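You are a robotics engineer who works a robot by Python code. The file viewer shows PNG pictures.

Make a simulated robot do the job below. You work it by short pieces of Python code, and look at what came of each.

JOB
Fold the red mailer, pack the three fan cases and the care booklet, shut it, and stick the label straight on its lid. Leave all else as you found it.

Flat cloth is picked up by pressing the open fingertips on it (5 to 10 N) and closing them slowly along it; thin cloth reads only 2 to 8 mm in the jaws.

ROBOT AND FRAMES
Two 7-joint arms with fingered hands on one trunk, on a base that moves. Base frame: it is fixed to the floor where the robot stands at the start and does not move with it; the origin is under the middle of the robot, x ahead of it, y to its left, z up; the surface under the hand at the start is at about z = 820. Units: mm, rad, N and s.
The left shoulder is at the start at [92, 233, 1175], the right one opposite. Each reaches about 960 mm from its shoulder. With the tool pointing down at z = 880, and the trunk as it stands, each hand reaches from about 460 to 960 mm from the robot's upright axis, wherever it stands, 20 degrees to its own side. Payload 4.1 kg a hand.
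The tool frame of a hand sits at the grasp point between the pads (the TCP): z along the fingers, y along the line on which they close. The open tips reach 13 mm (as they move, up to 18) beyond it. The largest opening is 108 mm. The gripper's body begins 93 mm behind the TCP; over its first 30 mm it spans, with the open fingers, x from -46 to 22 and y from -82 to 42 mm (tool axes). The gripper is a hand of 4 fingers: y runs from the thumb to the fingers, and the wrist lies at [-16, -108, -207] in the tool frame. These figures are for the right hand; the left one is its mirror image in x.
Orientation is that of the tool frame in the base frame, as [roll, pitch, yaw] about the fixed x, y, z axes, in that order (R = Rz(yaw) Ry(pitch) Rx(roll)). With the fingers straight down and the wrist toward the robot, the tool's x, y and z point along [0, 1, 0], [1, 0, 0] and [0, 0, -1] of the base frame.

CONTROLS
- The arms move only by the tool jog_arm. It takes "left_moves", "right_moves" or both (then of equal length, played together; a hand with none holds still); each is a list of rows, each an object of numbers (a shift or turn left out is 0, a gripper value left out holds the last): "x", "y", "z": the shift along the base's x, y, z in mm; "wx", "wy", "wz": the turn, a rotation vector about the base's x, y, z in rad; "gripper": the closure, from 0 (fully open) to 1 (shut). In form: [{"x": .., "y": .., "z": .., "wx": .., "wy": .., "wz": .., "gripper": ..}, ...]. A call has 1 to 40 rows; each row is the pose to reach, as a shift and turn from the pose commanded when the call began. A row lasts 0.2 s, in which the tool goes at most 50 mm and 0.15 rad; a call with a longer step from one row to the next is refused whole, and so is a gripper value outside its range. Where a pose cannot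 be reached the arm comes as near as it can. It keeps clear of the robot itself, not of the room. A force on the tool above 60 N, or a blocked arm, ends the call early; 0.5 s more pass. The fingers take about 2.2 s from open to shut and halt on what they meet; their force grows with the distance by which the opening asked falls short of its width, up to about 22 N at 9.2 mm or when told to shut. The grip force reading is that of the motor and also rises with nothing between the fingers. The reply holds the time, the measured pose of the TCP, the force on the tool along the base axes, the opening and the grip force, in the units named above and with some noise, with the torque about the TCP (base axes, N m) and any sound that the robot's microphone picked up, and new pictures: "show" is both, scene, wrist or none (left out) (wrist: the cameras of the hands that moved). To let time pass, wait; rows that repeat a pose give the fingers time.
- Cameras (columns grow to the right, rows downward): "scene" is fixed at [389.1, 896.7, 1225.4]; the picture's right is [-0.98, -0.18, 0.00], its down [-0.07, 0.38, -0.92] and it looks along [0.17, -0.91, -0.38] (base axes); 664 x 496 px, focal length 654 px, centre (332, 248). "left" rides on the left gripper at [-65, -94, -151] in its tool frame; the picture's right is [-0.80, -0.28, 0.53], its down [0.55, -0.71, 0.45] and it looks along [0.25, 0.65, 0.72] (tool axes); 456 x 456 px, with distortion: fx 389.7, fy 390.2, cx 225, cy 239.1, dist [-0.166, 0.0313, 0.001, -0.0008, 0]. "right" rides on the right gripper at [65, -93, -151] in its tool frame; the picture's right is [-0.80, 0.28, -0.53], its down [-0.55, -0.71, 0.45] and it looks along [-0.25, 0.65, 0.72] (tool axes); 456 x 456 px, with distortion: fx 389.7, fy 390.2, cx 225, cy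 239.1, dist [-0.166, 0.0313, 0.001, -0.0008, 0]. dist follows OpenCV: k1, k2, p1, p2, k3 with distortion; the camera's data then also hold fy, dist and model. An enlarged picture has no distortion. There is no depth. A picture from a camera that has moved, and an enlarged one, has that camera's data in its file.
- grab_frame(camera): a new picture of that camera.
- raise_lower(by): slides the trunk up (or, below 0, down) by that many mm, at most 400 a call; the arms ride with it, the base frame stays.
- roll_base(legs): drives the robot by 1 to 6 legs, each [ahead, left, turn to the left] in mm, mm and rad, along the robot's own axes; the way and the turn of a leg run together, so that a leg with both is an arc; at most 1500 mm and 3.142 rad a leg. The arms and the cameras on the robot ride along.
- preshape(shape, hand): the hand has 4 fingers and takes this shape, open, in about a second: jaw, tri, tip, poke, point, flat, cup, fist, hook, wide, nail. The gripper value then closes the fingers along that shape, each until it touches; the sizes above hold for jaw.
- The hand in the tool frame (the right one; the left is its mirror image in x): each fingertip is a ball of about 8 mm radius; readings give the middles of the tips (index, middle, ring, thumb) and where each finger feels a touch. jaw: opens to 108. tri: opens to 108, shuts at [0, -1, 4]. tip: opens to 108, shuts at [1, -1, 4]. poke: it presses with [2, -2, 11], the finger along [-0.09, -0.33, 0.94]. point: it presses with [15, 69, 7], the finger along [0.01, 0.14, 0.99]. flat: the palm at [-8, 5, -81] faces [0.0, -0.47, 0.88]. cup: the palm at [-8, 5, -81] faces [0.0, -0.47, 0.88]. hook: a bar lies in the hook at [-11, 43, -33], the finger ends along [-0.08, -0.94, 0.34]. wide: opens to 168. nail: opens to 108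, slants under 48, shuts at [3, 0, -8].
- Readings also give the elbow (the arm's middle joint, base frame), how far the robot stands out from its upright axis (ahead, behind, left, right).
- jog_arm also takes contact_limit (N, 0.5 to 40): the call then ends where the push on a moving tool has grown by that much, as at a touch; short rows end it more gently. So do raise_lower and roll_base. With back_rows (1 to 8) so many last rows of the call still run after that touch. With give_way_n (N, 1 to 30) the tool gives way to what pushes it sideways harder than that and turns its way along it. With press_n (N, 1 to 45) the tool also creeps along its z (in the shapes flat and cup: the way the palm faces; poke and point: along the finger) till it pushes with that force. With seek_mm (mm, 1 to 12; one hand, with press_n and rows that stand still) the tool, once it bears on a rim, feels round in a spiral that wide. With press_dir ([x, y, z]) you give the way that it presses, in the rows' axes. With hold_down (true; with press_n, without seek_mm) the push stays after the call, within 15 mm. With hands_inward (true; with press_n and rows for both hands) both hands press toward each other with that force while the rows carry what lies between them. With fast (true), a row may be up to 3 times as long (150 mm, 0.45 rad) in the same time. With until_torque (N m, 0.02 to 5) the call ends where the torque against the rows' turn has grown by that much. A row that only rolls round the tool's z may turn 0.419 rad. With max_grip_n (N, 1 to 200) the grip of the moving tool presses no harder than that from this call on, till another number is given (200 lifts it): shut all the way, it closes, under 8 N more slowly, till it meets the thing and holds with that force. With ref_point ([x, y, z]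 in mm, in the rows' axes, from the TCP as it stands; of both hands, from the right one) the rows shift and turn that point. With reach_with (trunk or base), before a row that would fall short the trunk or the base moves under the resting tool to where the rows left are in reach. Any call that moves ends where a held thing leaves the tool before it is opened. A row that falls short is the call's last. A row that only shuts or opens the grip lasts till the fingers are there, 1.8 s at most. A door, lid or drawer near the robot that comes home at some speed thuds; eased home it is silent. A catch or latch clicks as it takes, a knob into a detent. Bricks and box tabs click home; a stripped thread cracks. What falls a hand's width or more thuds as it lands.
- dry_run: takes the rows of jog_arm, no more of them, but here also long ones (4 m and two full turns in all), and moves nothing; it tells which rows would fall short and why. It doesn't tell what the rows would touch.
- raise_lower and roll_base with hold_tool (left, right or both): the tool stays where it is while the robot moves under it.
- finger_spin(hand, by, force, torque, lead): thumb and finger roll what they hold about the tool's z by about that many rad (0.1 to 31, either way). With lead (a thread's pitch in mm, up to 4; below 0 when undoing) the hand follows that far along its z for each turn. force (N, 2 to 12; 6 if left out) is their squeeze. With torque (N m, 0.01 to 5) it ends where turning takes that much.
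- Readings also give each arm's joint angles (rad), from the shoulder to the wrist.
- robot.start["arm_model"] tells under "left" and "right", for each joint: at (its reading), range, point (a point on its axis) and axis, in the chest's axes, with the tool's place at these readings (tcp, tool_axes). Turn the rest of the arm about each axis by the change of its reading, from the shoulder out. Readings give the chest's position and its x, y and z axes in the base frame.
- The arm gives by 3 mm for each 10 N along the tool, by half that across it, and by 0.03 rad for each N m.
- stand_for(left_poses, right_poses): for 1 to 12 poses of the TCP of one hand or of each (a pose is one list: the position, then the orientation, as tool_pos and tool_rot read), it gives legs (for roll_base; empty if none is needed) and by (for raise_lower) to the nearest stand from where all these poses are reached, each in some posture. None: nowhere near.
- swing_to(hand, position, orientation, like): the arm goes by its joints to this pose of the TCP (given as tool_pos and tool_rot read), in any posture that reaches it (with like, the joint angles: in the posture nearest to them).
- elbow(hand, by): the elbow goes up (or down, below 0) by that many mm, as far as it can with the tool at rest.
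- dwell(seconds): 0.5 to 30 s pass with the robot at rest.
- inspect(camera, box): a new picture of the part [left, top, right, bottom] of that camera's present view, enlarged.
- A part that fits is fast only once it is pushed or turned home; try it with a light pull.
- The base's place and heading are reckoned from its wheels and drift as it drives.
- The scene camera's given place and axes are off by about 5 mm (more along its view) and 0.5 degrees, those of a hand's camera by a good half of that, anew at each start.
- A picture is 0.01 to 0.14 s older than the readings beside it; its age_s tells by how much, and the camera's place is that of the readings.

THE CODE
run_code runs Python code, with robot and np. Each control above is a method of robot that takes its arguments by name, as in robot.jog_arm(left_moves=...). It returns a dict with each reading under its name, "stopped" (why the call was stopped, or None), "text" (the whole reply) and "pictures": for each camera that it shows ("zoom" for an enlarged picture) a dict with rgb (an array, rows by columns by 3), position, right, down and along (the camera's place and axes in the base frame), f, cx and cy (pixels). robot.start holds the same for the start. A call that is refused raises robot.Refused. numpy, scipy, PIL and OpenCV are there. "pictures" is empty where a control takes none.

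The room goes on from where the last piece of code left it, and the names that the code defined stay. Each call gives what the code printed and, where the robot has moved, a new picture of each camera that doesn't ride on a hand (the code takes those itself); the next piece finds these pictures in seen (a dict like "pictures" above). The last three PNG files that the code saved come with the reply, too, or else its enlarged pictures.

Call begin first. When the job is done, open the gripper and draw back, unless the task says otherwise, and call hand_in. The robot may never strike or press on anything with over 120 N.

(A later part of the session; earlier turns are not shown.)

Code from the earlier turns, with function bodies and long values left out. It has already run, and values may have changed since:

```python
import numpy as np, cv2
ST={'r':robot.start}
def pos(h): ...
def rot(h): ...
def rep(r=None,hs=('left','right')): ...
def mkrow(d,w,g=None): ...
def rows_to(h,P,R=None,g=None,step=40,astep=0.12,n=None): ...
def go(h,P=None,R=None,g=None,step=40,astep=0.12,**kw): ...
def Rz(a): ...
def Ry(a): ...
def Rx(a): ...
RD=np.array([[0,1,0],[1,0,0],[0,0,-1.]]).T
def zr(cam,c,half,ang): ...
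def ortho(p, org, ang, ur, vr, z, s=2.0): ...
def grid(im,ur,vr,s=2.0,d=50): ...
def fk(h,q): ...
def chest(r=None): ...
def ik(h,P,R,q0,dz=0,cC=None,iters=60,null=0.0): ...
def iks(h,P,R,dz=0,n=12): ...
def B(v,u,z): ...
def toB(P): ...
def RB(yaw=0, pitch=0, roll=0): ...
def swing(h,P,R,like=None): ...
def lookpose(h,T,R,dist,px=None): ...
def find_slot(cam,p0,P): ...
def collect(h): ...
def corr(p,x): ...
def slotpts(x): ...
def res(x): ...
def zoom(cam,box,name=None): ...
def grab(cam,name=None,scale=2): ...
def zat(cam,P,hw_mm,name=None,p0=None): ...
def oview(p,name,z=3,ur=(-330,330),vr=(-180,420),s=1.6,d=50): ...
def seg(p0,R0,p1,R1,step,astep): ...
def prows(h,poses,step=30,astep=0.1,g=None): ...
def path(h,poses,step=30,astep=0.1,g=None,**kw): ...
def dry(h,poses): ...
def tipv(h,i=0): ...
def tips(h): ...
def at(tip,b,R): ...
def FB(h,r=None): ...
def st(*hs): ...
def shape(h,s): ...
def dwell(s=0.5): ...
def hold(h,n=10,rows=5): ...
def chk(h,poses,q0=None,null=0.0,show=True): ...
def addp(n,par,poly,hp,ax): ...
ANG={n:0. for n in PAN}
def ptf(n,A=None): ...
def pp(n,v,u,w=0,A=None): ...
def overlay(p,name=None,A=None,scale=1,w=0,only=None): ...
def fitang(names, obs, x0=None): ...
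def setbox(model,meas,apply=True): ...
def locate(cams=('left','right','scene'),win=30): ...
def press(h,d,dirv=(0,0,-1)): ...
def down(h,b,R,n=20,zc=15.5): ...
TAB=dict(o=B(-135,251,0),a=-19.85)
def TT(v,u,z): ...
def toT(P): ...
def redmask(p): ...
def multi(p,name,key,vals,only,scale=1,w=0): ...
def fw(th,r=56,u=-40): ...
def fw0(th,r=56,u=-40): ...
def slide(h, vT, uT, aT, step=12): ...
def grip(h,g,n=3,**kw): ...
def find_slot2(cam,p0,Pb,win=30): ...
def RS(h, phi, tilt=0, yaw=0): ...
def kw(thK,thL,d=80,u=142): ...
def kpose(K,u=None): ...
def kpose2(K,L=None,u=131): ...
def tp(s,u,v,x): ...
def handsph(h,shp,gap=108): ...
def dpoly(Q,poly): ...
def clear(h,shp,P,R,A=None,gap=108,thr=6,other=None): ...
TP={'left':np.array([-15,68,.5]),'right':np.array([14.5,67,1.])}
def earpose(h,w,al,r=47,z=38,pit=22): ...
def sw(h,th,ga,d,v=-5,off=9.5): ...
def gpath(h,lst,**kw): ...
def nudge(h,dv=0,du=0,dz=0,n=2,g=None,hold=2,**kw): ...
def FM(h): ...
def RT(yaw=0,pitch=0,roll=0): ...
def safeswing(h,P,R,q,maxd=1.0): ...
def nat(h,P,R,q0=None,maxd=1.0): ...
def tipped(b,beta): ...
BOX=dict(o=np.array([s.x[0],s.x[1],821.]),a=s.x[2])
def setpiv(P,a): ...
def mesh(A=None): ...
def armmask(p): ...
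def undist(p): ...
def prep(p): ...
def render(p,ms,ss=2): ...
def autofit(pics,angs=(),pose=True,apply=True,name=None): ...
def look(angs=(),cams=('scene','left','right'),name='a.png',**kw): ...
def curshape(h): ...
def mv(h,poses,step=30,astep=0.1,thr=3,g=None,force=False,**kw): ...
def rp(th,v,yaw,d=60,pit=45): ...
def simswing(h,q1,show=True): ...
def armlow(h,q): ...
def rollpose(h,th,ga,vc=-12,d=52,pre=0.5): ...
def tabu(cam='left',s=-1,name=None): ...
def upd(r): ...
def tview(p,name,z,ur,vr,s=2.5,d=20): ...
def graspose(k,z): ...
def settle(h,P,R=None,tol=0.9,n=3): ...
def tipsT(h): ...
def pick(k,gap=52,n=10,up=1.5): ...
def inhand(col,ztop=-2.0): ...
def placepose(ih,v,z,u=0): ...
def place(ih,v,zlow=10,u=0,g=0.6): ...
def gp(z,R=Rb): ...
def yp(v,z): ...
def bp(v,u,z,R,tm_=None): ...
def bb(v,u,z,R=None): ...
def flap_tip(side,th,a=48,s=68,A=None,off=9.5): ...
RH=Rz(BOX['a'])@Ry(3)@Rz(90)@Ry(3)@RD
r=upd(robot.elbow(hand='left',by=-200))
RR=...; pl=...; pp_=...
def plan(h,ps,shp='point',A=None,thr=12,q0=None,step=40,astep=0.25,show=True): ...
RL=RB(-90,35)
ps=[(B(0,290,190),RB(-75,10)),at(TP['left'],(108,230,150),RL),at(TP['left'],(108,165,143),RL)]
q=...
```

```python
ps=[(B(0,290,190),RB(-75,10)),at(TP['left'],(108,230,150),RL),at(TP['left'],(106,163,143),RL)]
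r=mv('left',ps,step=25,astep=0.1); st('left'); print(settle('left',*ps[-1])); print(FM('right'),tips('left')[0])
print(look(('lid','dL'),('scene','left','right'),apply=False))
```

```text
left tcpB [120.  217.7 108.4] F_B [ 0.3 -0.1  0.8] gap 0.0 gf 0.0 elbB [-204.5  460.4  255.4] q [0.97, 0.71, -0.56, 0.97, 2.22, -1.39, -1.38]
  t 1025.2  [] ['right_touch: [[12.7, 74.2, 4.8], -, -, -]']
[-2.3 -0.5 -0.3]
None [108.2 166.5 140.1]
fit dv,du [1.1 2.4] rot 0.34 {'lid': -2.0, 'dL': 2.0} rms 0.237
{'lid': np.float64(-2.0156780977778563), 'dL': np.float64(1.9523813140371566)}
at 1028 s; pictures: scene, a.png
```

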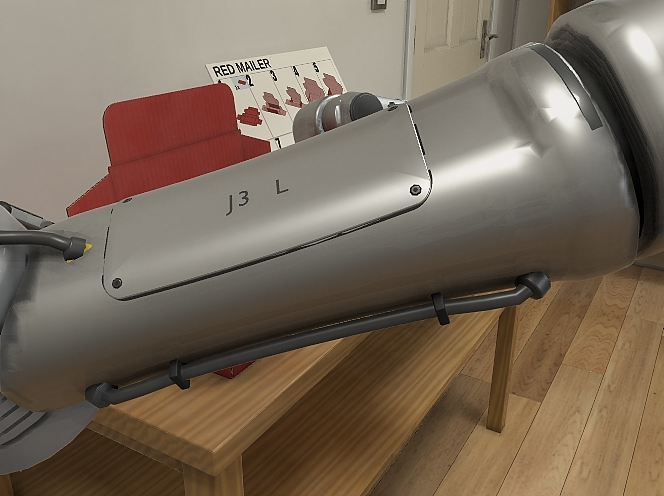

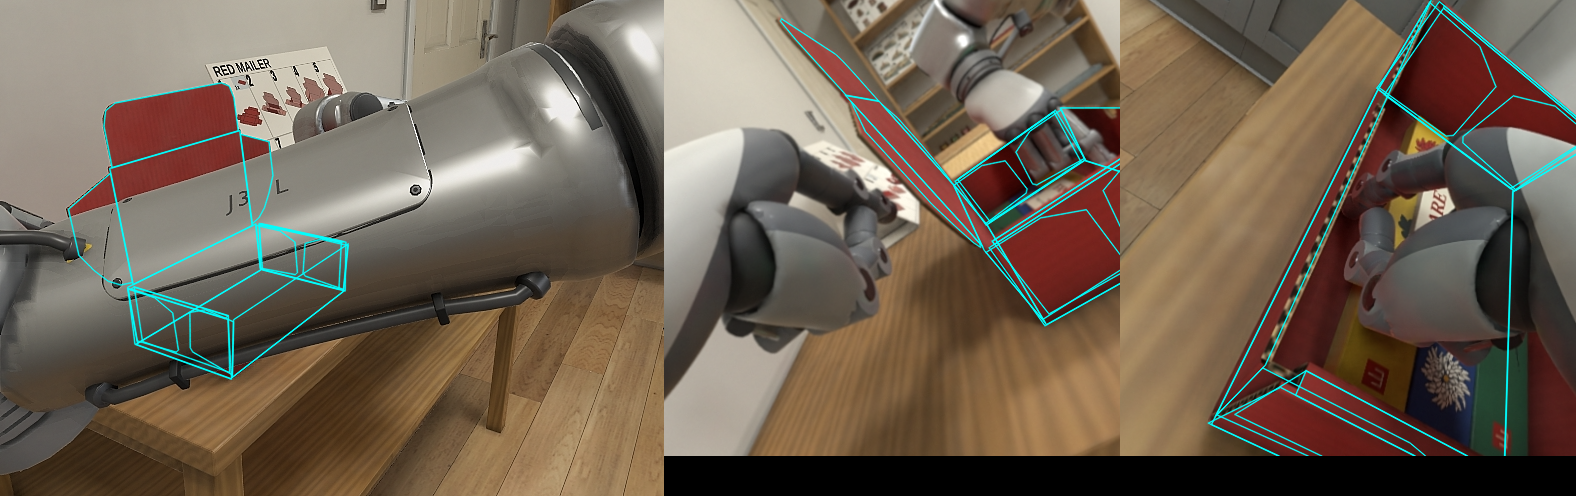

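```python
lid0=-1.5
def fl(side,th,a=47,s=66,kd=9):
    d=kd*np.cos(np.radians(th))*min(1,th/15)
    return flap_tip(side,th,a,s,{'lid':lid0+d})
ps=[at(TP['left'],fl(1,t),RL) for t in (0,8,15,25,37,50)]
print([fl(1,t).round(0).tolist() for t in (0,8,15,25,37,50)])
r=path('left',ps+[ps[-1]]*2,step=6); st('left'); print(tips('left')[0],FM('left'),FM('right'))
print(look(('lid','dL'),('scene','left'),apply=False,pose=False)); p=grab('left','l.png')
```

```text
[[93.0, 164.0, 140.0], [81.0, 165.0, 141.0], [70.0, 165.0, 141.0], [63.0, 164.0, 140.0], [54.0, 160.0, 140.0], [47.0, 154.0, 141.0]]
left tcpB [ 61.8 207.6 104.6] F_B [2.7 1.1 2. ] gap 0.0 gf 0.1 elbB [-257.3  512.9  233.1] q [0.8, 0.84, -0.56, 1.36, 2.24, -1.21, -1.26]
  t 1031.5  [] ['left_touch: [[-20.1, 75.1, 5.3], -, -, -]', 'right_touch: [[12.7, 73.8, 6.4], -, -, -]']
[ 48.3 151.2 143.7] [3.2 2.5 1.3] [-0.3 -1.1 10.4]
fit dv,du [0. 0.] rot 0.0 {'lid': -3.1, 'dL': 30.8} rms 0.5
{'lid': np.float64(-3.1461379350548007), 'dL': np.float64(30.83646127193053)}
at 1031 s; pictures: scene, a.png, l.png
```

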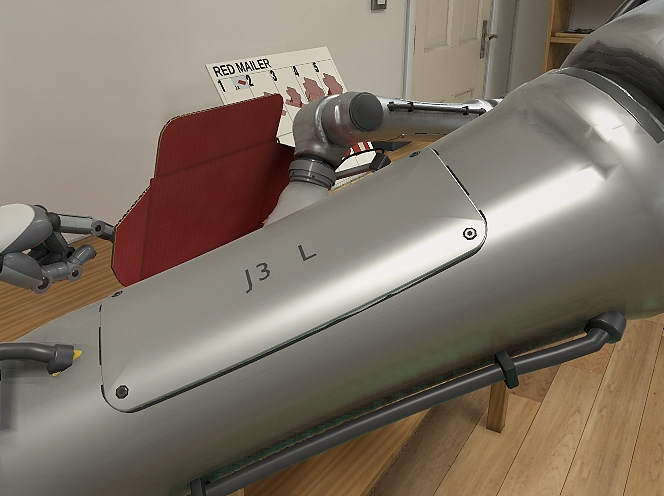

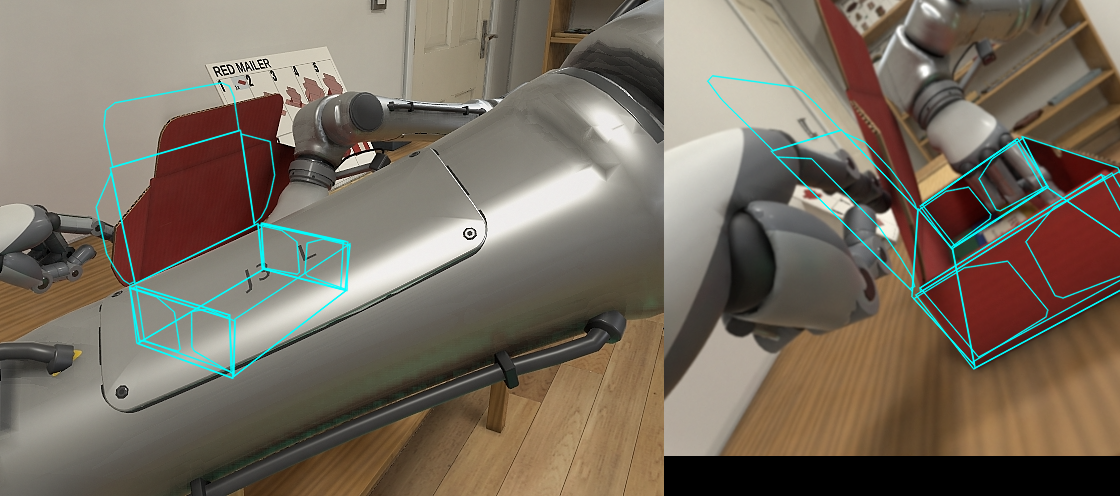

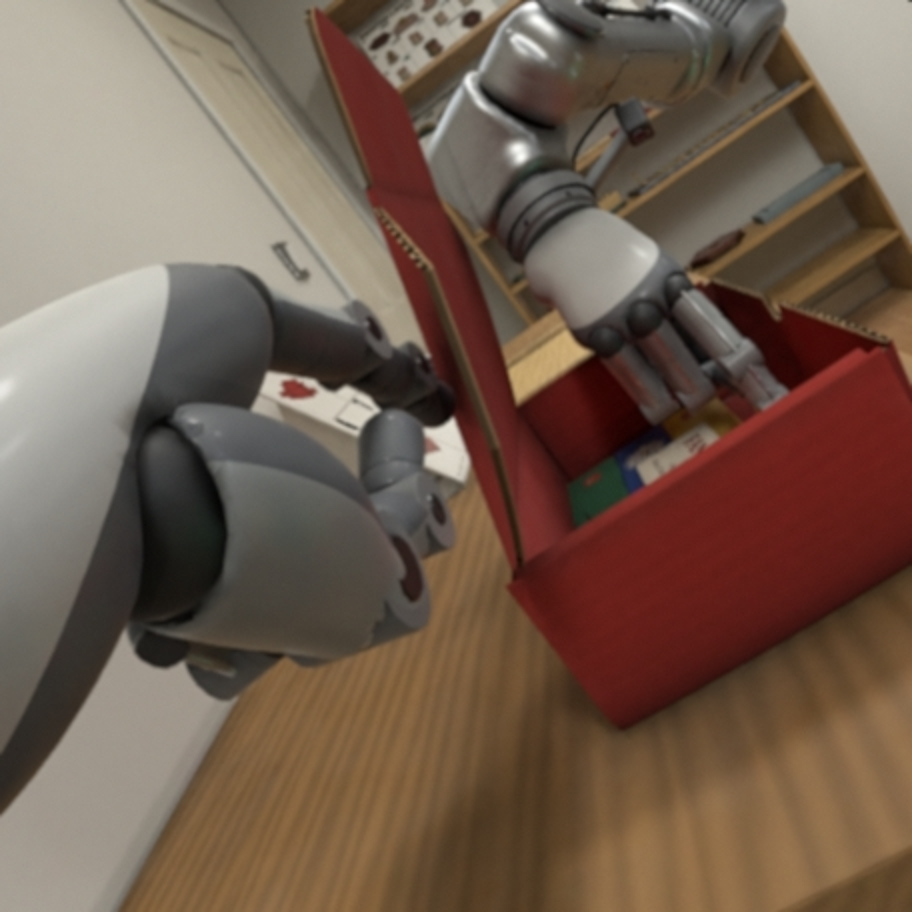

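```python
ANG.update(lid=20,dL=20)
print(look(('lid','dL','K'),('scene','left'),apply=True,pose=False)); print(clear('right','point',pos('right'),rot('right'),None,100,30))
```

```text
fit dv,du [0. 0.] rot 0.0 {'lid': 14.8, 'dL': 16.4, 'K': 92.5} rms 0.247
{'lid': np.float64(14.804310552249966), 'dL': np.float64(16.356642315219624), 'K': np.float64(92.50684046555097)}
base:i2=-4 base:i1=13 base:t2=27 F:i2=7 F:i1=7 F:i0=11 lid:wrist1=3 lid:wrist0=7 lid:palm0=27 tuck:wrist1=3 tuck:wrist0=9 eFR:t0=18 eFR:t1=24 dR:wrist1=-9 dR:wrist0=-2 dR:palm0=27 oR:t0=20 oR:t1=27 sR:t0=15 sR:t1=24 iR:t0=15 iR:t1=22 TABLE:i2=-1
at 1031 s; pictures: a.png
```

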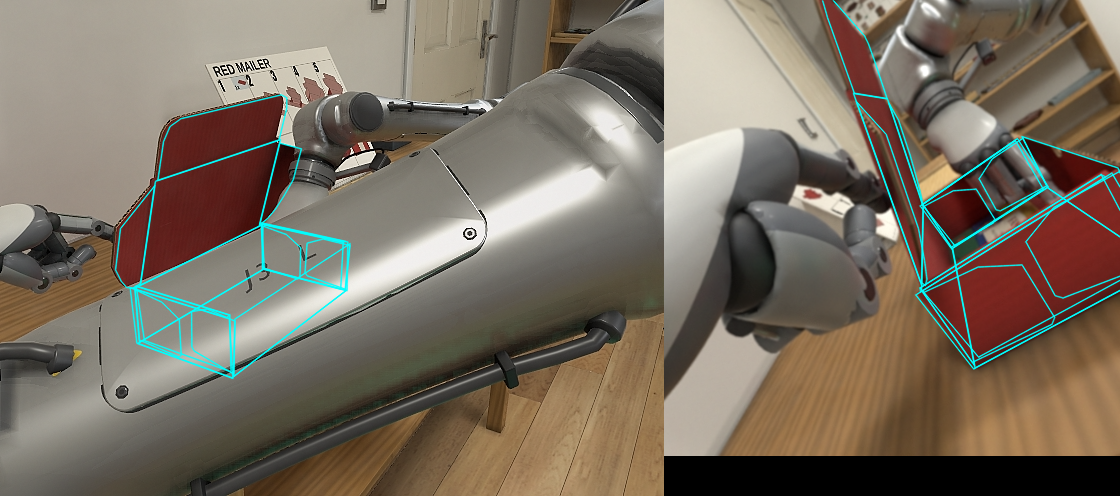

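```python
def fl2(side,th,phi,a=52,s=62):
    return flap_tip(side,th,a,s,{'K':90,'lid':phi})
pts=[fl2(1,18,15),fl2(1,30,15),fl2(1,45,13),fl2(1,58,10),fl2(1,70,7,50)]
print([x.round(0).tolist() for x in pts])
ps=[at(TP['left'],x,RL) for x in pts]
r=path('left',ps+[ps[-1]]*2,step=6); st('left'); print(tips('left')[0],FM('left'),FM('right'))
ANG.update(lid=9,dL=62,K=90)
print(look(('lid','dL'),('scene','left'),apply=True,pose=False)); p=grab('left','l.png')
```

```text
[[49.0, 169.0, 133.0], [38.0, 167.0, 130.0], [28.0, 160.0, 129.0], [22.0, 153.0, 129.0], [21.0, 143.0, 131.0]]
left tcpB [ 34.4 199.4  94.6] F_B [ 1.6  1.7 -0.7] gap 0.0 gf 0.2 elbB [-272.8  526.3  227.4] q [0.75, 0.87, -0.58, 1.48, 2.24, -1.15, -1.23]
  t 1034.8  [] ['left_touch: [[-20.5, 73.1, 6.4], -, -, -]', 'right_touch: [[12.6, 72.7, 4.9], -, -, -]']
[ 18.6 143.8 133.1] [1.6 1.9 0.2] [-0.9 -0.5  9.5]
fit dv,du [0. 0.] rot 0.0 {'lid': 11.2, 'dL': 74.0} rms 0.311
{'lid': np.float64(11.18886855219253), 'dL': np.float64(73.97579418737051)}
at 1035 s; pictures: scene, a.png, l.png
```

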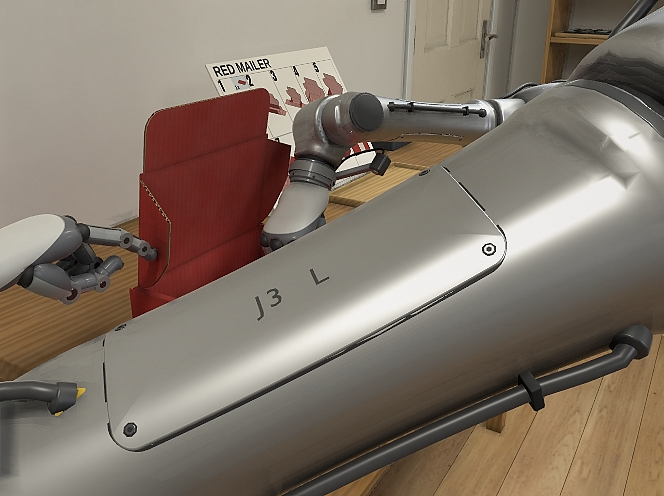

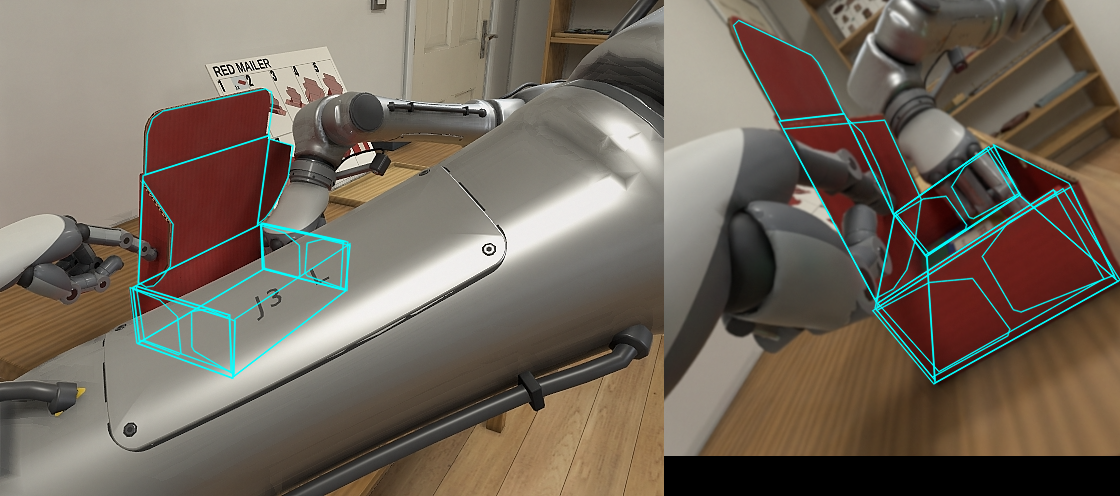

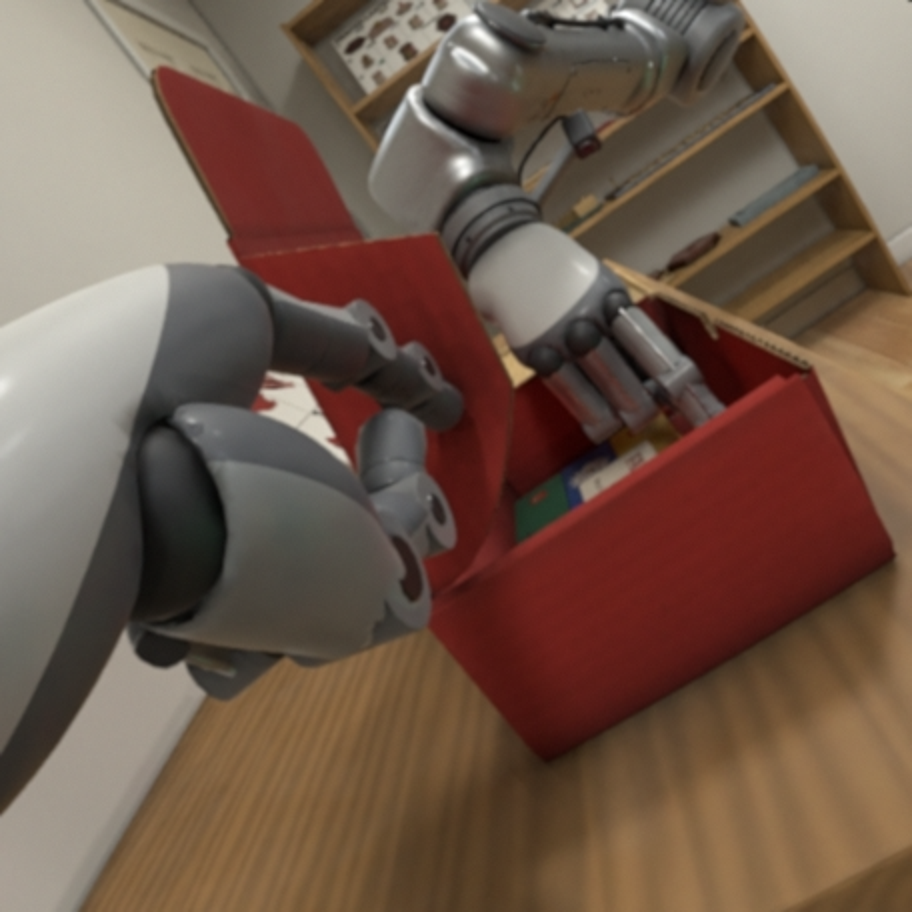

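```python
pts=[fl2(1,82,7,47),fl2(1,95,3,46),fl2(1,108,-1,45),fl2(1,120,-5,45)]
print([x.round(0).tolist() for x in pts])
ps=[at(TP['left'],x,RL) for x in pts]
r=path('left',ps+[ps[-1]]*2,step=6); st('left'); print(tips('left')[0],FM('left'),FM('right'))
ANG.update(lid=-1,dL=117,K=87)
print(look(('lid','dL'),('scene','left'),apply=True,pose=False)); p=grab('left','l.png')
def flap_from_tip(h,side):
    t=tips(h)[0]; best=None
    for th in np.arange(0,170,0.5):
        n='dL' if side>0 else 'dR'; R_,t_=ptf(n,{n:th}); q=(t-t_)@R_
        if side*q[1]-117>0 and (best is None or abs(q[2]+9)<best[0]): best=(abs(q[2]+9),th,side*q[1]-117,q[0]-145.2)
    return np.round(best[1:],1)
print(flap_from_tip('left',1))
```

```text
[[19.0, 133.0, 131.0], [22.0, 122.0, 134.0], [27.0, 112.0, 138.0], [34.0, 103.0, 141.0]]
left tcpB [ 45.3 155.4 104.1] F_B [-1.2  2.1 -1.5] gap 0.0 gf 0.1 elbB [-254.5  502.2  225.2] q [0.81, 0.81, -0.62, 1.46, 2.22, -1.1, -1.2]
  t 1037.4  [] ['left_touch: [[-12.3, 75.0, 5.9], -, -, -]', 'right_touch: [[11.6, 71.9, 5.7], -, -, -]']
[ 29.4 100.3 143.8] [-0.8  2.  -0.5] [-0.4 -1.2 10.1]
fit dv,du [0. 0.] rot 0.0 {'lid': 4.4, 'dL': 128.4} rms 0.326
{'lid': np.float64(4.374996143509964), 'dL': np.float64(128.43310134700252)}
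[121.5  46.6  70. ]
at 1037 s; pictures: scene, a.png, l.png
```

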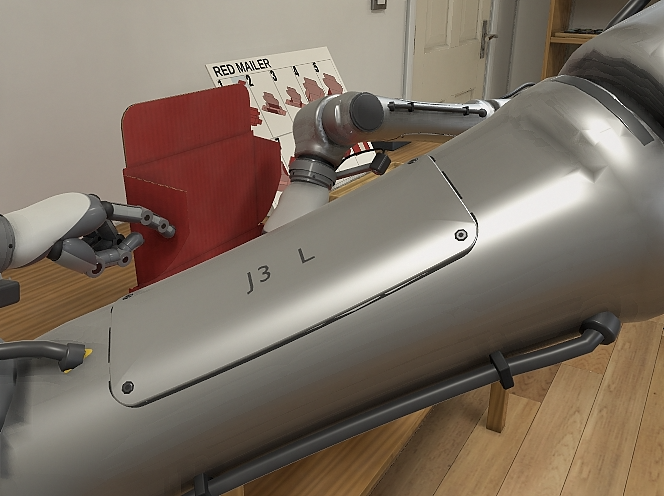

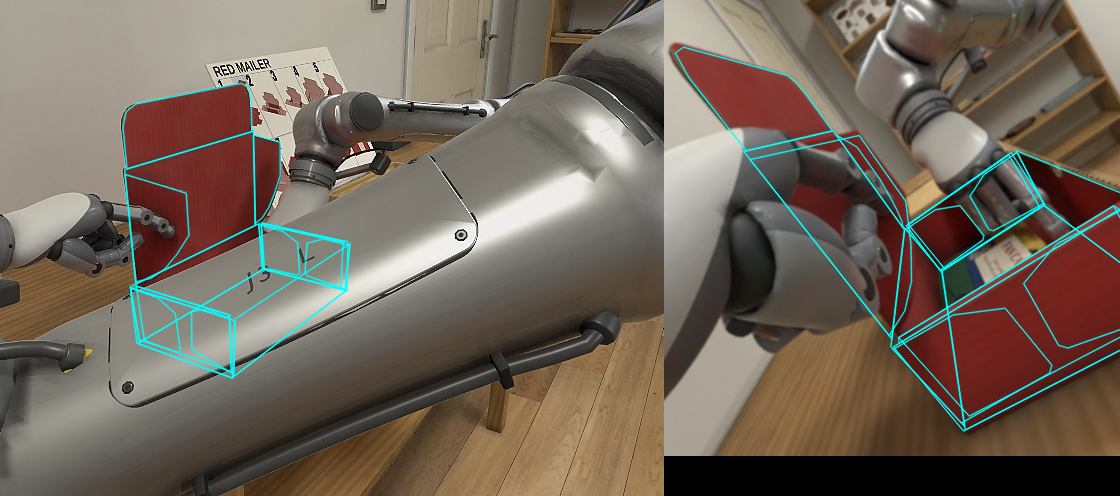

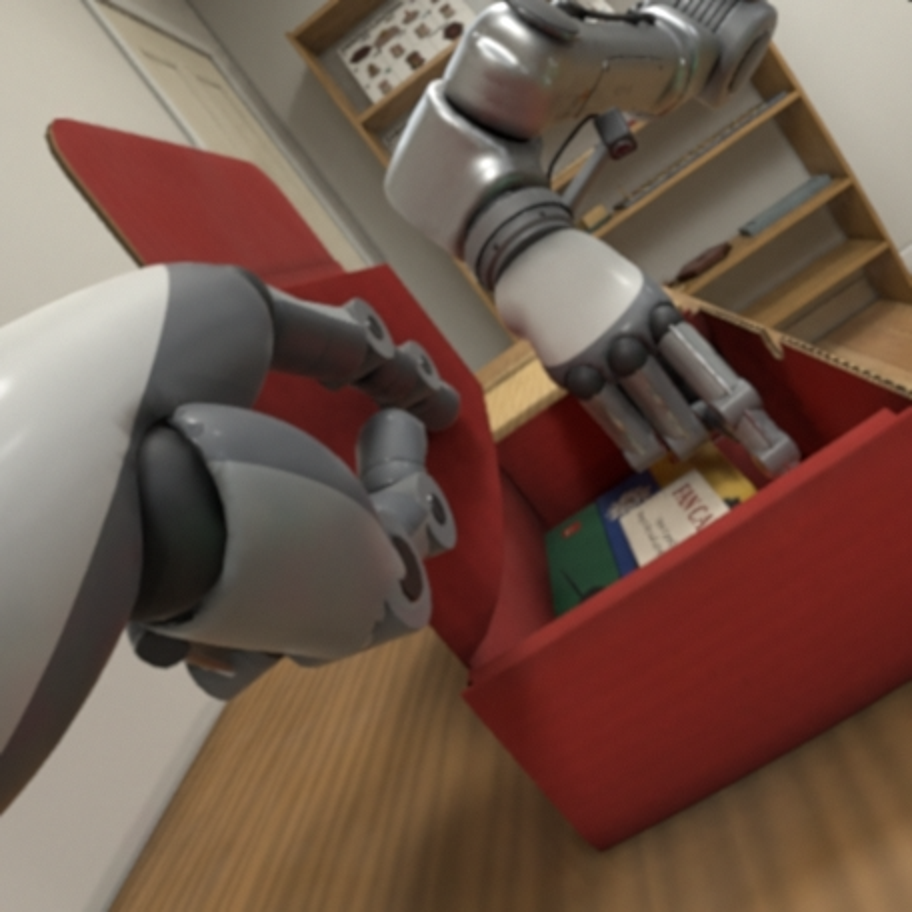

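```python
ps=[at(TP['left'],x,RL) for x in ((25,115,140),(22,135,138),(22,175,140))]
r=path('left',ps+[ps[-1]]*3,step=8); st('left')
ANG.update(lid=5,dL=84,K=89)
pics=[grab(c) for c in ('scene','left','right')]
print(autofit(pics,('lid','dL'),pose=False,name='a.png'))
zs=zat('scene',B(45,117,150),110,'z1.png'); zl=zat('left',B(60,120,100),60,'z2.png')
```

```text
left tcpB [ 38.5 228.5 103.6] F_B [-0.2  0.2  0.9] gap 0.0 gf 0.1 elbB [-277.5  532.4  236.3] q [0.76, 0.91, -0.56, 1.44, 2.28, -1.2, -1.26]
  t 1040.3  [] ['right_touch: [[12.0, 73.1, 6.0], -, -, -]']
fit dv,du [0. 0.] rot 0.0 {'lid': 3.2, 'dL': 103.7} rms 0.316
{'lid': np.float64(3.1758216265164774), 'dL': np.float64(103.65008809293418)}
at 1040 s; pictures: scene, a.png, z1.png, z2.png
```

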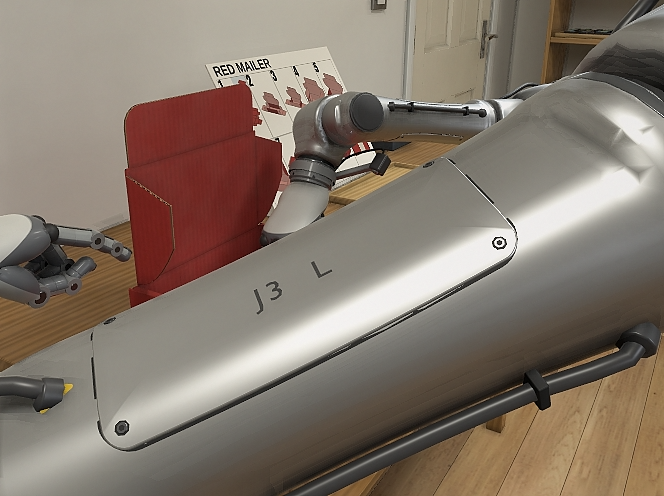

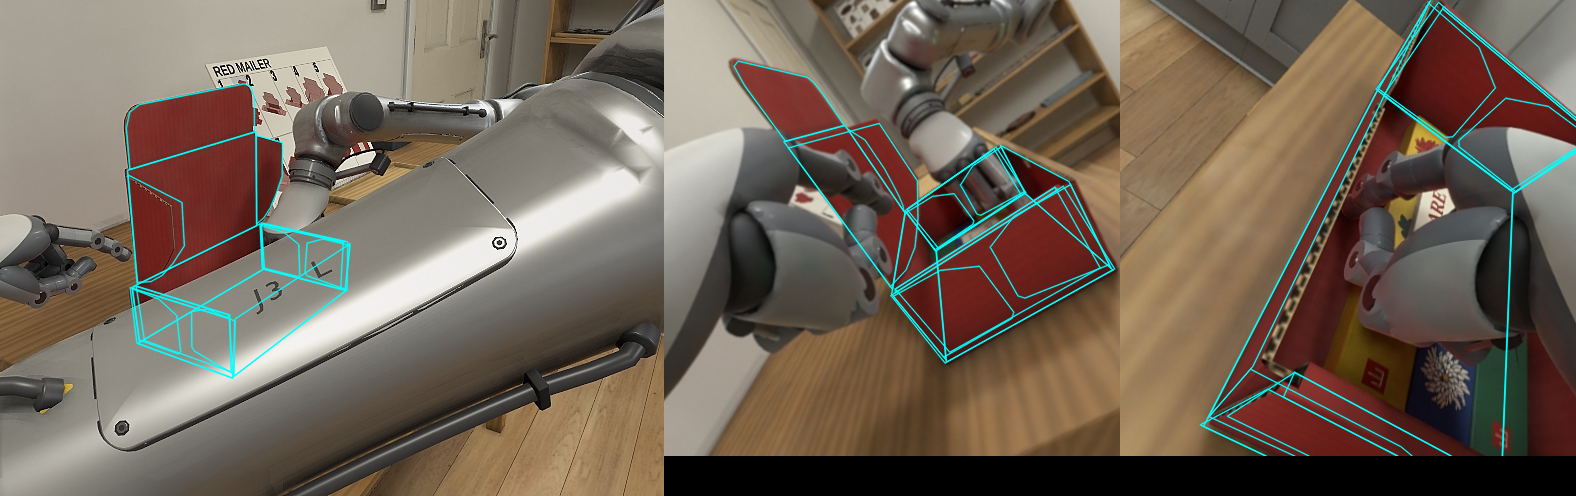

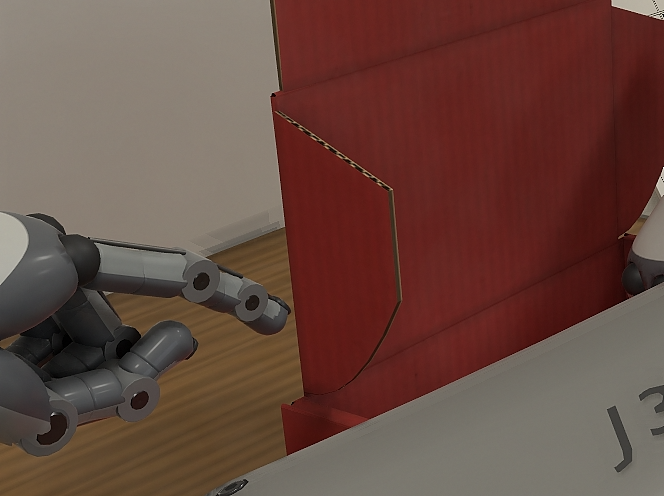

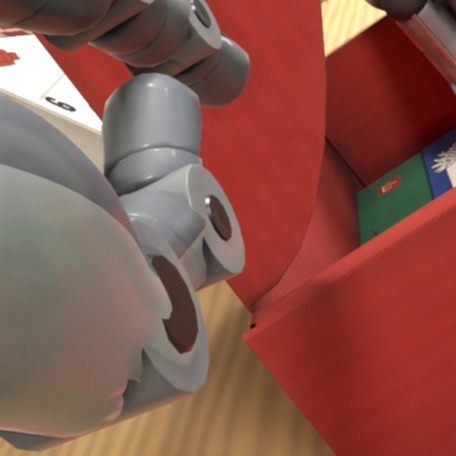

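```python
print(type(zs), [k for k in zs] if isinstance(zs,dict) else '')
A=fitang(['K','lid','dL'],[(zs,'dL',(256,181.5,0),(392,190)),(zs,'dL',(205,181.5,0),(400,300)),(zs,'lid',(284.3,117,0),(274,95)),(zs,'lid',(145.2,117,0),(306,396))],[88,3,85])
```

```text
<class 'dict'> ['position', 'right', 'down', 'along', 'f', 'cx', 'cy', 'age_s', 'rgb']
{'K': 90.4, 'lid': 0.5, 'dL': 88.2} res [-0.5 -2.8  0.7  2.7  0.7 -0.8  0.1 -2.7]
at 1040 s; pictures: none, as the robot has not moved
```

```python
ANG.update(K=89.5,lid=1.5,dL=88)
r=path('right',[at(TP['right'],(-55,0,14),RH),at(TP['right'],(-57,0,60),RH),at(TP['right'],(-62,0,150),RH)],step=15); st('right')
RR_=RB(78,35)
psR=[at(TP['right'],(-65,-120,160),RH),at(TP['right'],(-20,-225,155),RB(80,20)),at(TP['right'],(98,-225,145),RR_),at(TP['right'],(96,-170,137),RR_)]
q=plan('right',psR)
c,C=chest(); _,_,pts,axs=fk('right',q); print('wrist T',toT(c+C@pts[5]),'axis6',Rz(TAB['a']).T@C@axs[5])
RHL=Rz(BOX['a'])@Ry(3)@Rz(-90)@Ry(3)@RD
psL=[at(TP['left'],(-40,175,155),RB(-90,20)),at(TP['left'],(-62,100,160),RHL),at(TP['left'],(-58,0,150),RHL),at(TP['left'],(-55,0,95),RHL),at(TP['left'],(-55,0,11),RHL)]
q=plan('left',psL)
```

```text
right tcpB [-47.3 -68.6 150.6] F_B [ 0.1 -0.1 -0.4] gap 103.6 gf 0.0 elbB [-232.7 -426.8  284.6] q [0.99, 0.86, -0.76, 2.0, 1.62, -1.37, -0.34]
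  t 1043.2  [] []
  [-48.0, -108.0, 155.0] [0.95, 0.93, -0.72, 2.0, 1.69, -1.38, -0.43] e 0.0 m 0.52 low (235, 211) 
  [-49.0, -148.0, 159.0] [0.92, 1.01, -0.67, 1.99, 1.76, -1.39, -0.51] e 0.0 m 0.53 low (245, 220) 
  [-50.0, -188.0, 162.0] [0.88, 1.08, -0.62, 1.96, 1.82, -1.41, -0.59] e 0.0 m 0.55 low (256, 228) 
  [-39.0, -222.0, 152.0] [0.76, 1.13, -0.53, 1.9, 1.9, -1.32, -0.73] e 0.1 m 0.61 low (243, 212) 
  [-28.0, -256.0, 142.0] [0.65, 1.16, -0.44, 1.8, 2.0, -1.26, -0.88] e 0.1 m 0.71 low (222, 189) 
  [-16.0, -290.0, 132.0] [0.56, 1.15, -0.35, 1.68, 2.1, -1.24, -1.03] e 0.1 m 0.76 low (191, 156) 
  [13.0, -288.0, 125.0] [0.61, 1.08, -0.35, 1.55, 2.12, -1.27, -1.09] e 0.0 m 0.73 low (170, 135) 
  [42.0, -286.0, 119.0] [0.66, 1.0, -0.35, 1.4, 2.13, -1.31, -1.17] e 0.0 m 0.69 low (148, 113) 
  [72.0, -284.0, 112.0] [0.72, 0.92, -0.34, 1.22, 2.14, -1.36, -1.25] e 0.1 m 0.65 low (125, 90) 
  [101.0, -282.0, 106.0] [0.8, 0.84, -0.33, 1.01, 2.15, -1.42, -1.34] e 0.1 m 0.58 low (103, 68) 
  [100.0, -255.0, 102.0] [0.78, 0.83, -0.35, 1.1, 2.14, -1.36, -1.3] e 0.0 m 0.65 low (99, 64) 
  [99.0, -227.0, 98.0] [0.76, 0.81, -0.37, 1.17, 2.12, -1.29, -1.26] e 0.0 m 0.71 low (96, 62) dR:i1=10 dR:i2=10
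every row is in reach
wrist T [ 207.4 -665.1  205.4] axis6 [ 0.2 -0.4 -0.9]
  [7.0, 233.0, 119.0] [0.76, 1.02, -0.63, 1.64, 2.21, -1.11, -1.12] e 0.1 m 0.65 low (259, 854) 
  [-26.0, 237.0, 134.0] [0.79, 1.13, -0.68, 1.83, 2.13, -1.06, -0.96] e 0.1 m 0.68 low (283, 846) 
  [-33.0, 213.0, 144.0] [0.91, 1.13, -0.79, 1.92, 2.0, -1.05, -0.77] e 0.1 m 0.59 low (290, 810) 
  [-40.0, 189.0, 154.0] [1.02, 1.09, -0.88, 1.98, 1.88, -1.09, -0.58] e 0.1 m 0.53 low (302, 775) 
  [-47.0, 165.0, 164.0] [1.14, 1.04, -0.96, 2.01, 1.79, -1.17, -0.41] e 0.1 m 0.5 low (319, 740) 
  [-46.0, 132.0, 161.0] [1.16, 0.97, -0.99, 2.0, 1.74, -1.16, -0.34] e 0.0 m 0.51 low (314, 711) 
  [-45.0, 99.0, 158.0] [1.19, 0.89, -1.02, 1.98, 1.7, -1.15, -0.29] e 0.0 m 0.53 low (311, 681) HAND:i1/i1=11
  [-43.0, 65.0, 154.0] [1.21, 0.82, -1.04, 1.95, 1.65, -1.14, -0.24] e 0.0 m 0.56 low (303, 652) HAND:i1/i1=-18
  [-42.0, 65.0, 127.0] [1.18, 0.8, -1.07, 1.94, 1.61, -1.11, -0.26] e 0.0 m 0.57 low (280, 638) HAND:i1/i1=-14
  [-40.0, 65.0, 99.0] [1.14, 0.79, -1.1, 1.92, 1.57, -1.08, -0.28] e 0.0 m 0.59 low (252, 626) HAND:i0/i2=-7
  [-40.0, 65.0, 71.0] [1.11, 0.77, -1.12, 1.9, 1.54, -1.06, -0.3] e 0.0 m 0.61 low (224, 614) dL:palm0=-2 dL:wrist0=9 HAND:i0/i2=3
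  [-40.0, 65.0, 43.0] [1.07, 0.75, -1.15, 1.87, 1.5, -1.03, -0.33] e 0.0 m 0.64 low (196, 602) F:i2=10 F:i1=10 dL:wrist0=-11 dL:palm0=-8 dL:wrist1=5 HAND:i0/i2=15
  [-40.0, 65.0, 15.0] [1.04, 0.73, -1.17, 1.84, 1.47, -1.0, -0.35] e 0.0 m 0.67 low (168, 592) base:i2=1 F:i2=7 F:i1=8 F:i0=12 dL:wrist0=-17 dL:wrist1=-13 dL:palm0=-8 TABLE:i2=4
every row is in reach
at 1043 s; pictures: scene
```

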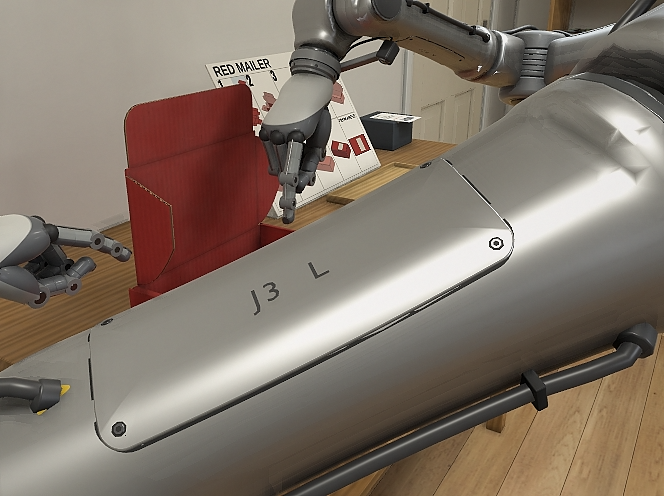

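```python
r=mv('right',psR[:3],step=25); st('right')
r=mv('left',[at(TP['left'],(-40,185,160),RB(-90,20))],step=25)
r=shape('left','jaw'); r=grip('left',0.62,2); print(r['left_fingertips'])
RPn=RB(2,0)
psL=[(B(-60,170,175),RB(-45,5)),(B(-77,-42,150),RPn),(B(-77,-42,100),RPn),(B(-76,-42,62),RPn)]
q=plan('left',psL,shp='jaw')
```

```text
right tcpB [ 101.7 -284.1  103.9] F_B [0.6 0.9 0.7] gap 103.6 gf 0.0 elbB [-269.6 -440.5  234.9] q [0.79, 0.83, -0.3, 1.03, 2.12, -1.43, -1.34]
  t 1046.8  [] []
[[-8.7, 28.1, 3.4], [9.7, 27.9, 4.1], [26.7, 29.0, -0.3], [1.6, -28.7, 2.6]]
  [-34.0, 229.0, 148.0] [0.8, 1.21, -0.73, 2.02, 1.94, -0.87, -0.62] e 0.0 m 0.5 low (296, 831) 
  [-42.0, 210.0, 157.0] [0.87, 1.27, -0.87, 2.19, 1.59, -0.74, -0.14] e 0.0 m 0.33 low (299, 799) 
  [-51.0, 190.0, 166.0] [0.91, 1.24, -0.95, 2.31, 1.2, -0.81, 0.35] e 0.0 m 0.21 low (293, 769) 
  [-60.0, 170.0, 175.0] [0.96, 1.16, -0.98, 2.38, 0.97, -1.03, 0.72] e 0.0 m 0.13 low (296, 739) 
  [-63.0, 135.0, 171.0] [0.99, 1.03, -1.02, 2.4, 0.82, -1.21, 0.95] e 0.2 m 0.11 low (289, 699) 
  [-66.0, 99.0, 167.0] [1.03, 0.89, -1.07, 2.39, 0.72, -1.4, 1.15] e 0.1 m 0.12 low (273, 657) 
  [-69.0, 64.0, 162.0] [1.08, 0.75, -1.12, 2.35, 0.66, -1.57, 1.32] e 0.1 m 0.16 low (253, 615) 
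  [-71.0, 29.0, 158.0] [1.12, 0.61, -1.16, 2.29, 0.63, -1.72, 1.48] e 0.1 m 0.22 low (233, 573) 
  [-74.0, -7.0, 154.0] [1.16, 0.47, -1.19, 2.21, 0.63, -1.85, 1.63] e 0.1 m 0.15 low (212, 531) 
  [-77.0, -42.0, 150.0] [1.19, 0.34, -1.2, 2.11, 0.64, -1.96, 1.76] e 0.1 m 0.04 low (194, 489) 
  [-77.0, -42.0, 125.0] [1.16, 0.34, -1.25, 2.09, 0.59, -1.93, 1.76] e 0.0 m 0.08 low (183, 476) 
  [-77.0, -42.0, 100.0] [1.13, 0.34, -1.29, 2.07, 0.55, -1.89, 1.77] e 0.0 m 0.12 low (173, 463) 
  [-76.0, -42.0, 62.0] [1.09, 0.34, -1.35, 2.02, 0.48, -1.82, 1.78] e 0.0 m 0.19 low (156, 444) 
every row is in reach
at 1052 s; pictures: scene
```

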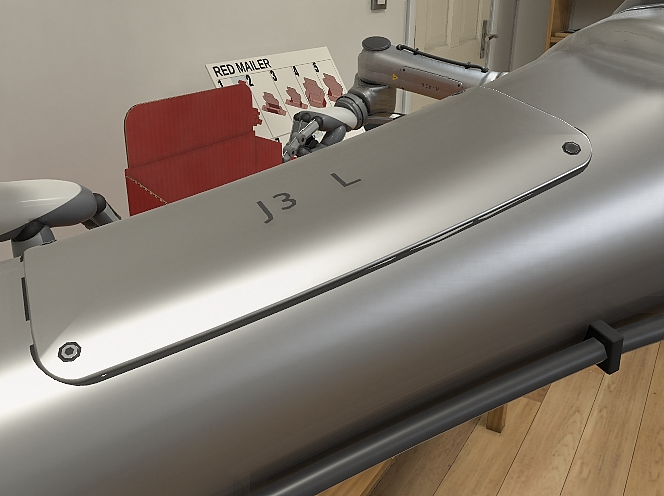

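```python
RPn=RB(0,5)
psL=[(B(-55,170,175),RB(-45,8)),(B(-65,60,150),RB(-20,8)),(B(-80,-38,120),RPn),(B(-78,-38,100),RPn)]
r=mv('left',psL,step=25); print(settle('left',*psL[-1])); st('left')
pics=[grab(c) for c in ('scene','left','right')]
print(autofit(pics,('lid',),pose=True,name='a.png')); print(BOX)
```

```text
[-0.5  0.8  0. ]
left tcpB [-77.3 -38.6 100. ] F_B [-0.6 -1.  -0.3] gap 42.0 gf 0.0 elbB [-192.1  302.2  188.1] q [1.0, 0.3, -1.23, 2.09, 0.32, -1.95, 1.61]
  t 1058.2  [] []
fit dv,du [0.9 3.6] rot 0.08 {'lid': 3.6} rms 0.246
{'lid': np.float64(3.584079360007017)}
{'o': array([635.6, 180.8, 821. ]), 'a': np.float64(-19.63037661503296)}
at 1058 s; pictures: scene, a.png
```

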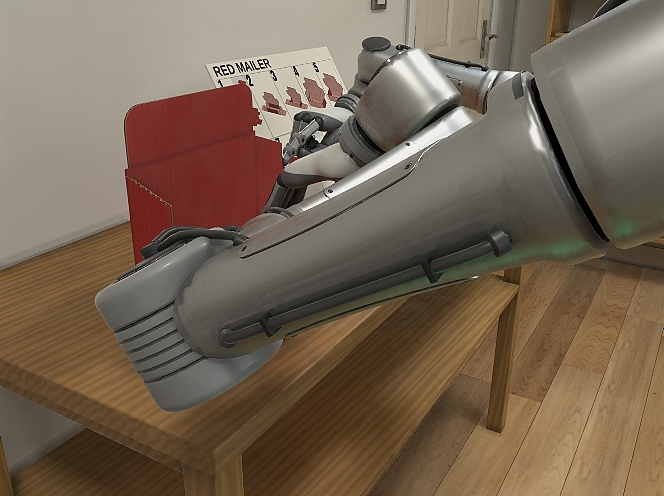

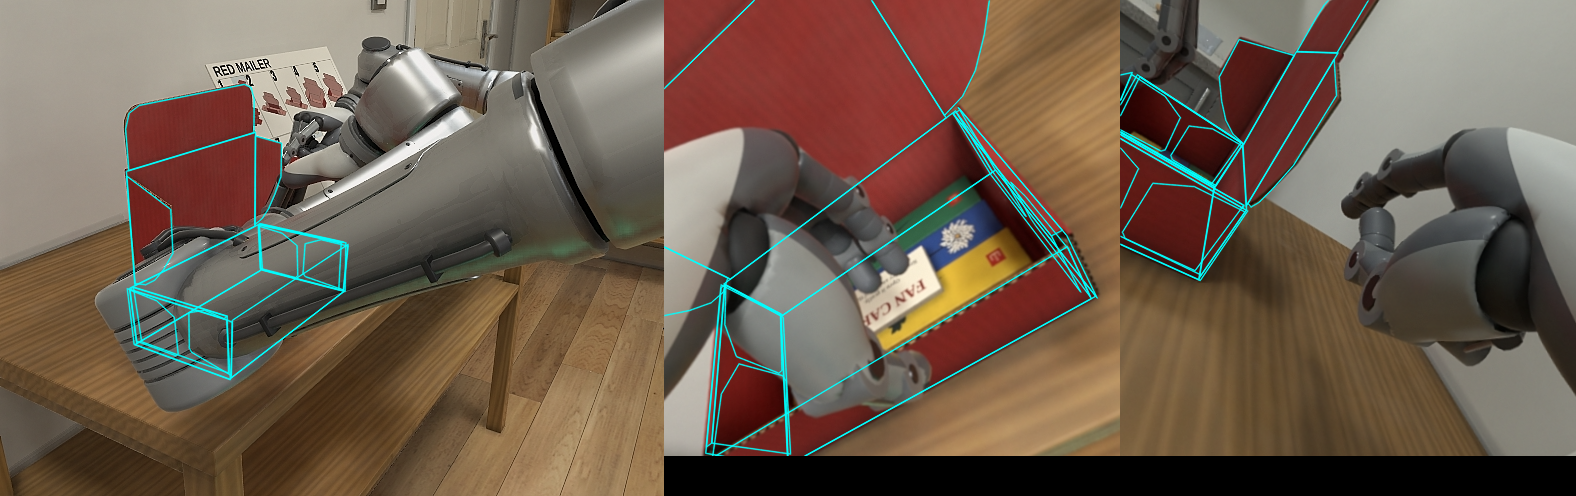

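```python
r=path('left',[(B(-76.5,-40,62),RPn)],step=6,contact_limit=2.5); print(r['stopped']); print(settle('left',B(-76.5,-40,62),RPn))
r=grip('left',1.0,4,max_grip_n=16); st('left'); print(tips('left').round(1).tolist())
r=press('left',2.5); print(FM('left'))
pics=[grab(c) for c in ('scene','left','right')]
print(autofit(pics,('lid',),pose=True,name='a.png')); print(BOX)
```

```text
None
[-0.6 -1.9  0.6]
left tcpB [-76.4 -38.1  61. ] F_B [ 0.2  0.5 -0.1] gap 0.0 gf 15.7 elbB [-200.1  309.1  175.2] q [0.96, 0.31, -1.3, 2.04, 0.26, -1.86, 1.63]
  t 1064.4  [] ['left_touch: [[-10.2, -1.5, 4.0], [10.3, -3.1, 4.5], [26.8, -3.0, 1.2], [-1.5, -6.2, 3.0]]']
[[-72.7, -47.8, 57.0], [-72.8, -28.2, 57.2], [-73.6, -10.2, 60.3], [-87.1, -38.8, 56.7]]
[1.2 2.1 4.2]
fit dv,du [-1.3 -0.9] rot -0.03 {'lid': 3.5} rms 0.234
{'lid': np.float64(3.478087018318682)}
{'o': array([634.1, 180.4, 821. ]), 'a': np.float64(-19.659180126764042)}
at 1066 s; pictures: scene, a.png
```

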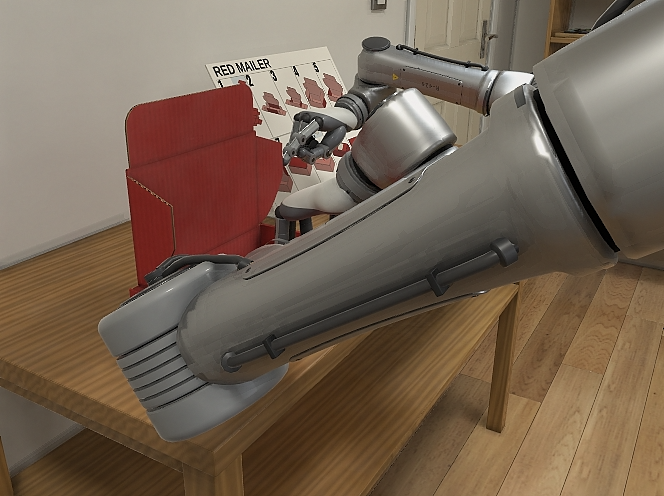

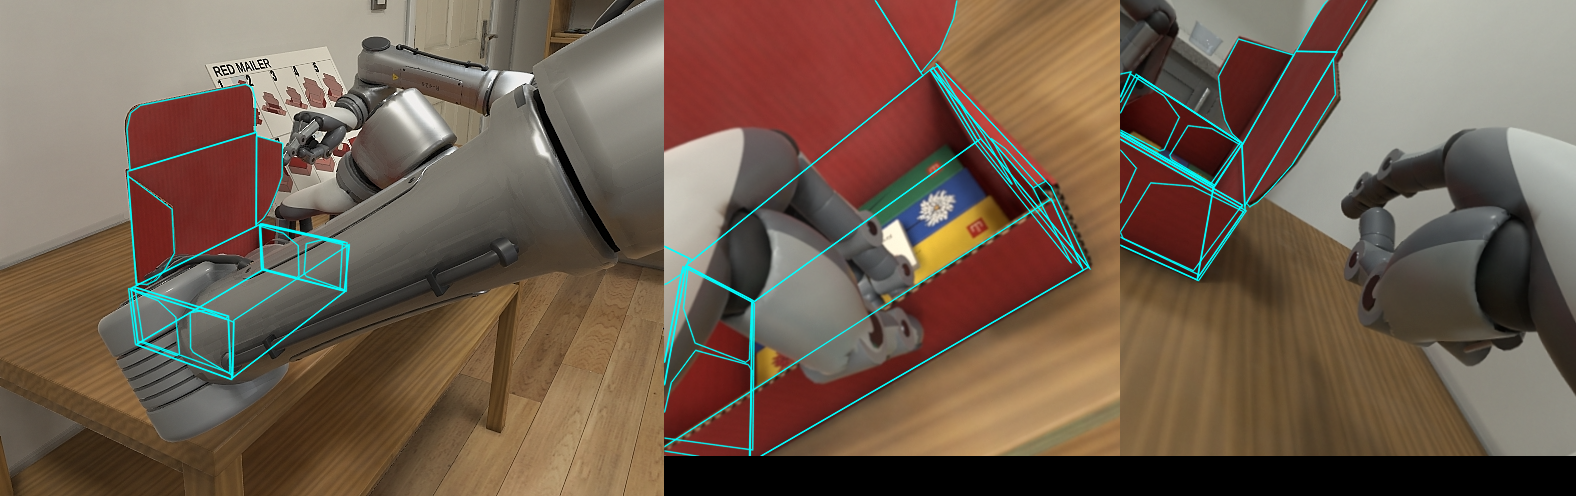

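```python
r=nudge('left',dv=2,dz=-1.2,n=2,hold=3); print(FM('left'))
r=path('right',[at(TP['right'],(88,-171,135),RR_)],step=10); print(settle('right',*at(TP['right'],(88,-171,135),RR_)))
pts=[fl2(-1,0,3,54,60),fl2(-1,8,9,54,60),fl2(-1,16,14,54,60),fl2(-1,30,15,53,60),fl2(-1,45,14,52),fl2(-1,58,12,51),fl2(-1,70,10,49)]
print([x.round(0).tolist() for x in pts])
ps=[at(TP['right'],x,RR_) for x in pts]
r=path('right',ps[:5]+[ps[4]]*2,step=6); st('right'); print(tips('right')[0],FM('left'),FM('right'))
ANG.update(lid=14,dR=42,K=90)
print(look(('lid','dR'),('scene','left','right'),apply=True,pose=False)); print(flap_from_tip('right',-1))
```

```text
[-2.7  0.8  6.1]
[ 0.  -0.2  0.4]
[[78.0, -171.0, 135.0], [64.0, -172.0, 135.0], [52.0, -172.0, 132.0], [39.0, -168.0, 128.0], [28.0, -160.0, 128.0], [21.0, -152.0, 128.0], [19.0, -143.0, 129.0]]
right tcpB [  31.4 -218.7   89.6] F_B [ 2.8 -1.6  0.4] gap 0.0 gf 0.1 elbB [-339.7 -481.5  198. ] q [0.55, 0.92, -0.34, 1.54, 2.12, -1.14, -1.15]
  t 1073.9  [] ['left_touch: [[-8.5, -2.6, 3.8], [9.9, -3.2, 4.1], [25.9, -3.3, 0.6], [-1.0, -5.8, 2.9]]', 'right_touch: [[21.3, 73.2, 6.1], -, -, -]']
[  28.  -162.   128.1] [-1.8 -0.9  6.5] [ 2.3 -0.9 -0. ]
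fit dv,du [0. 0.] rot 0.0 {'lid': 13.8, 'dR': 28.6} rms 0.222
{'lid': np.float64(13.752110343170889), 'dR': np.float64(28.618764421459836)}
[43.  53.2 61.9]
at 1074 s; pictures: scene, a.png
```

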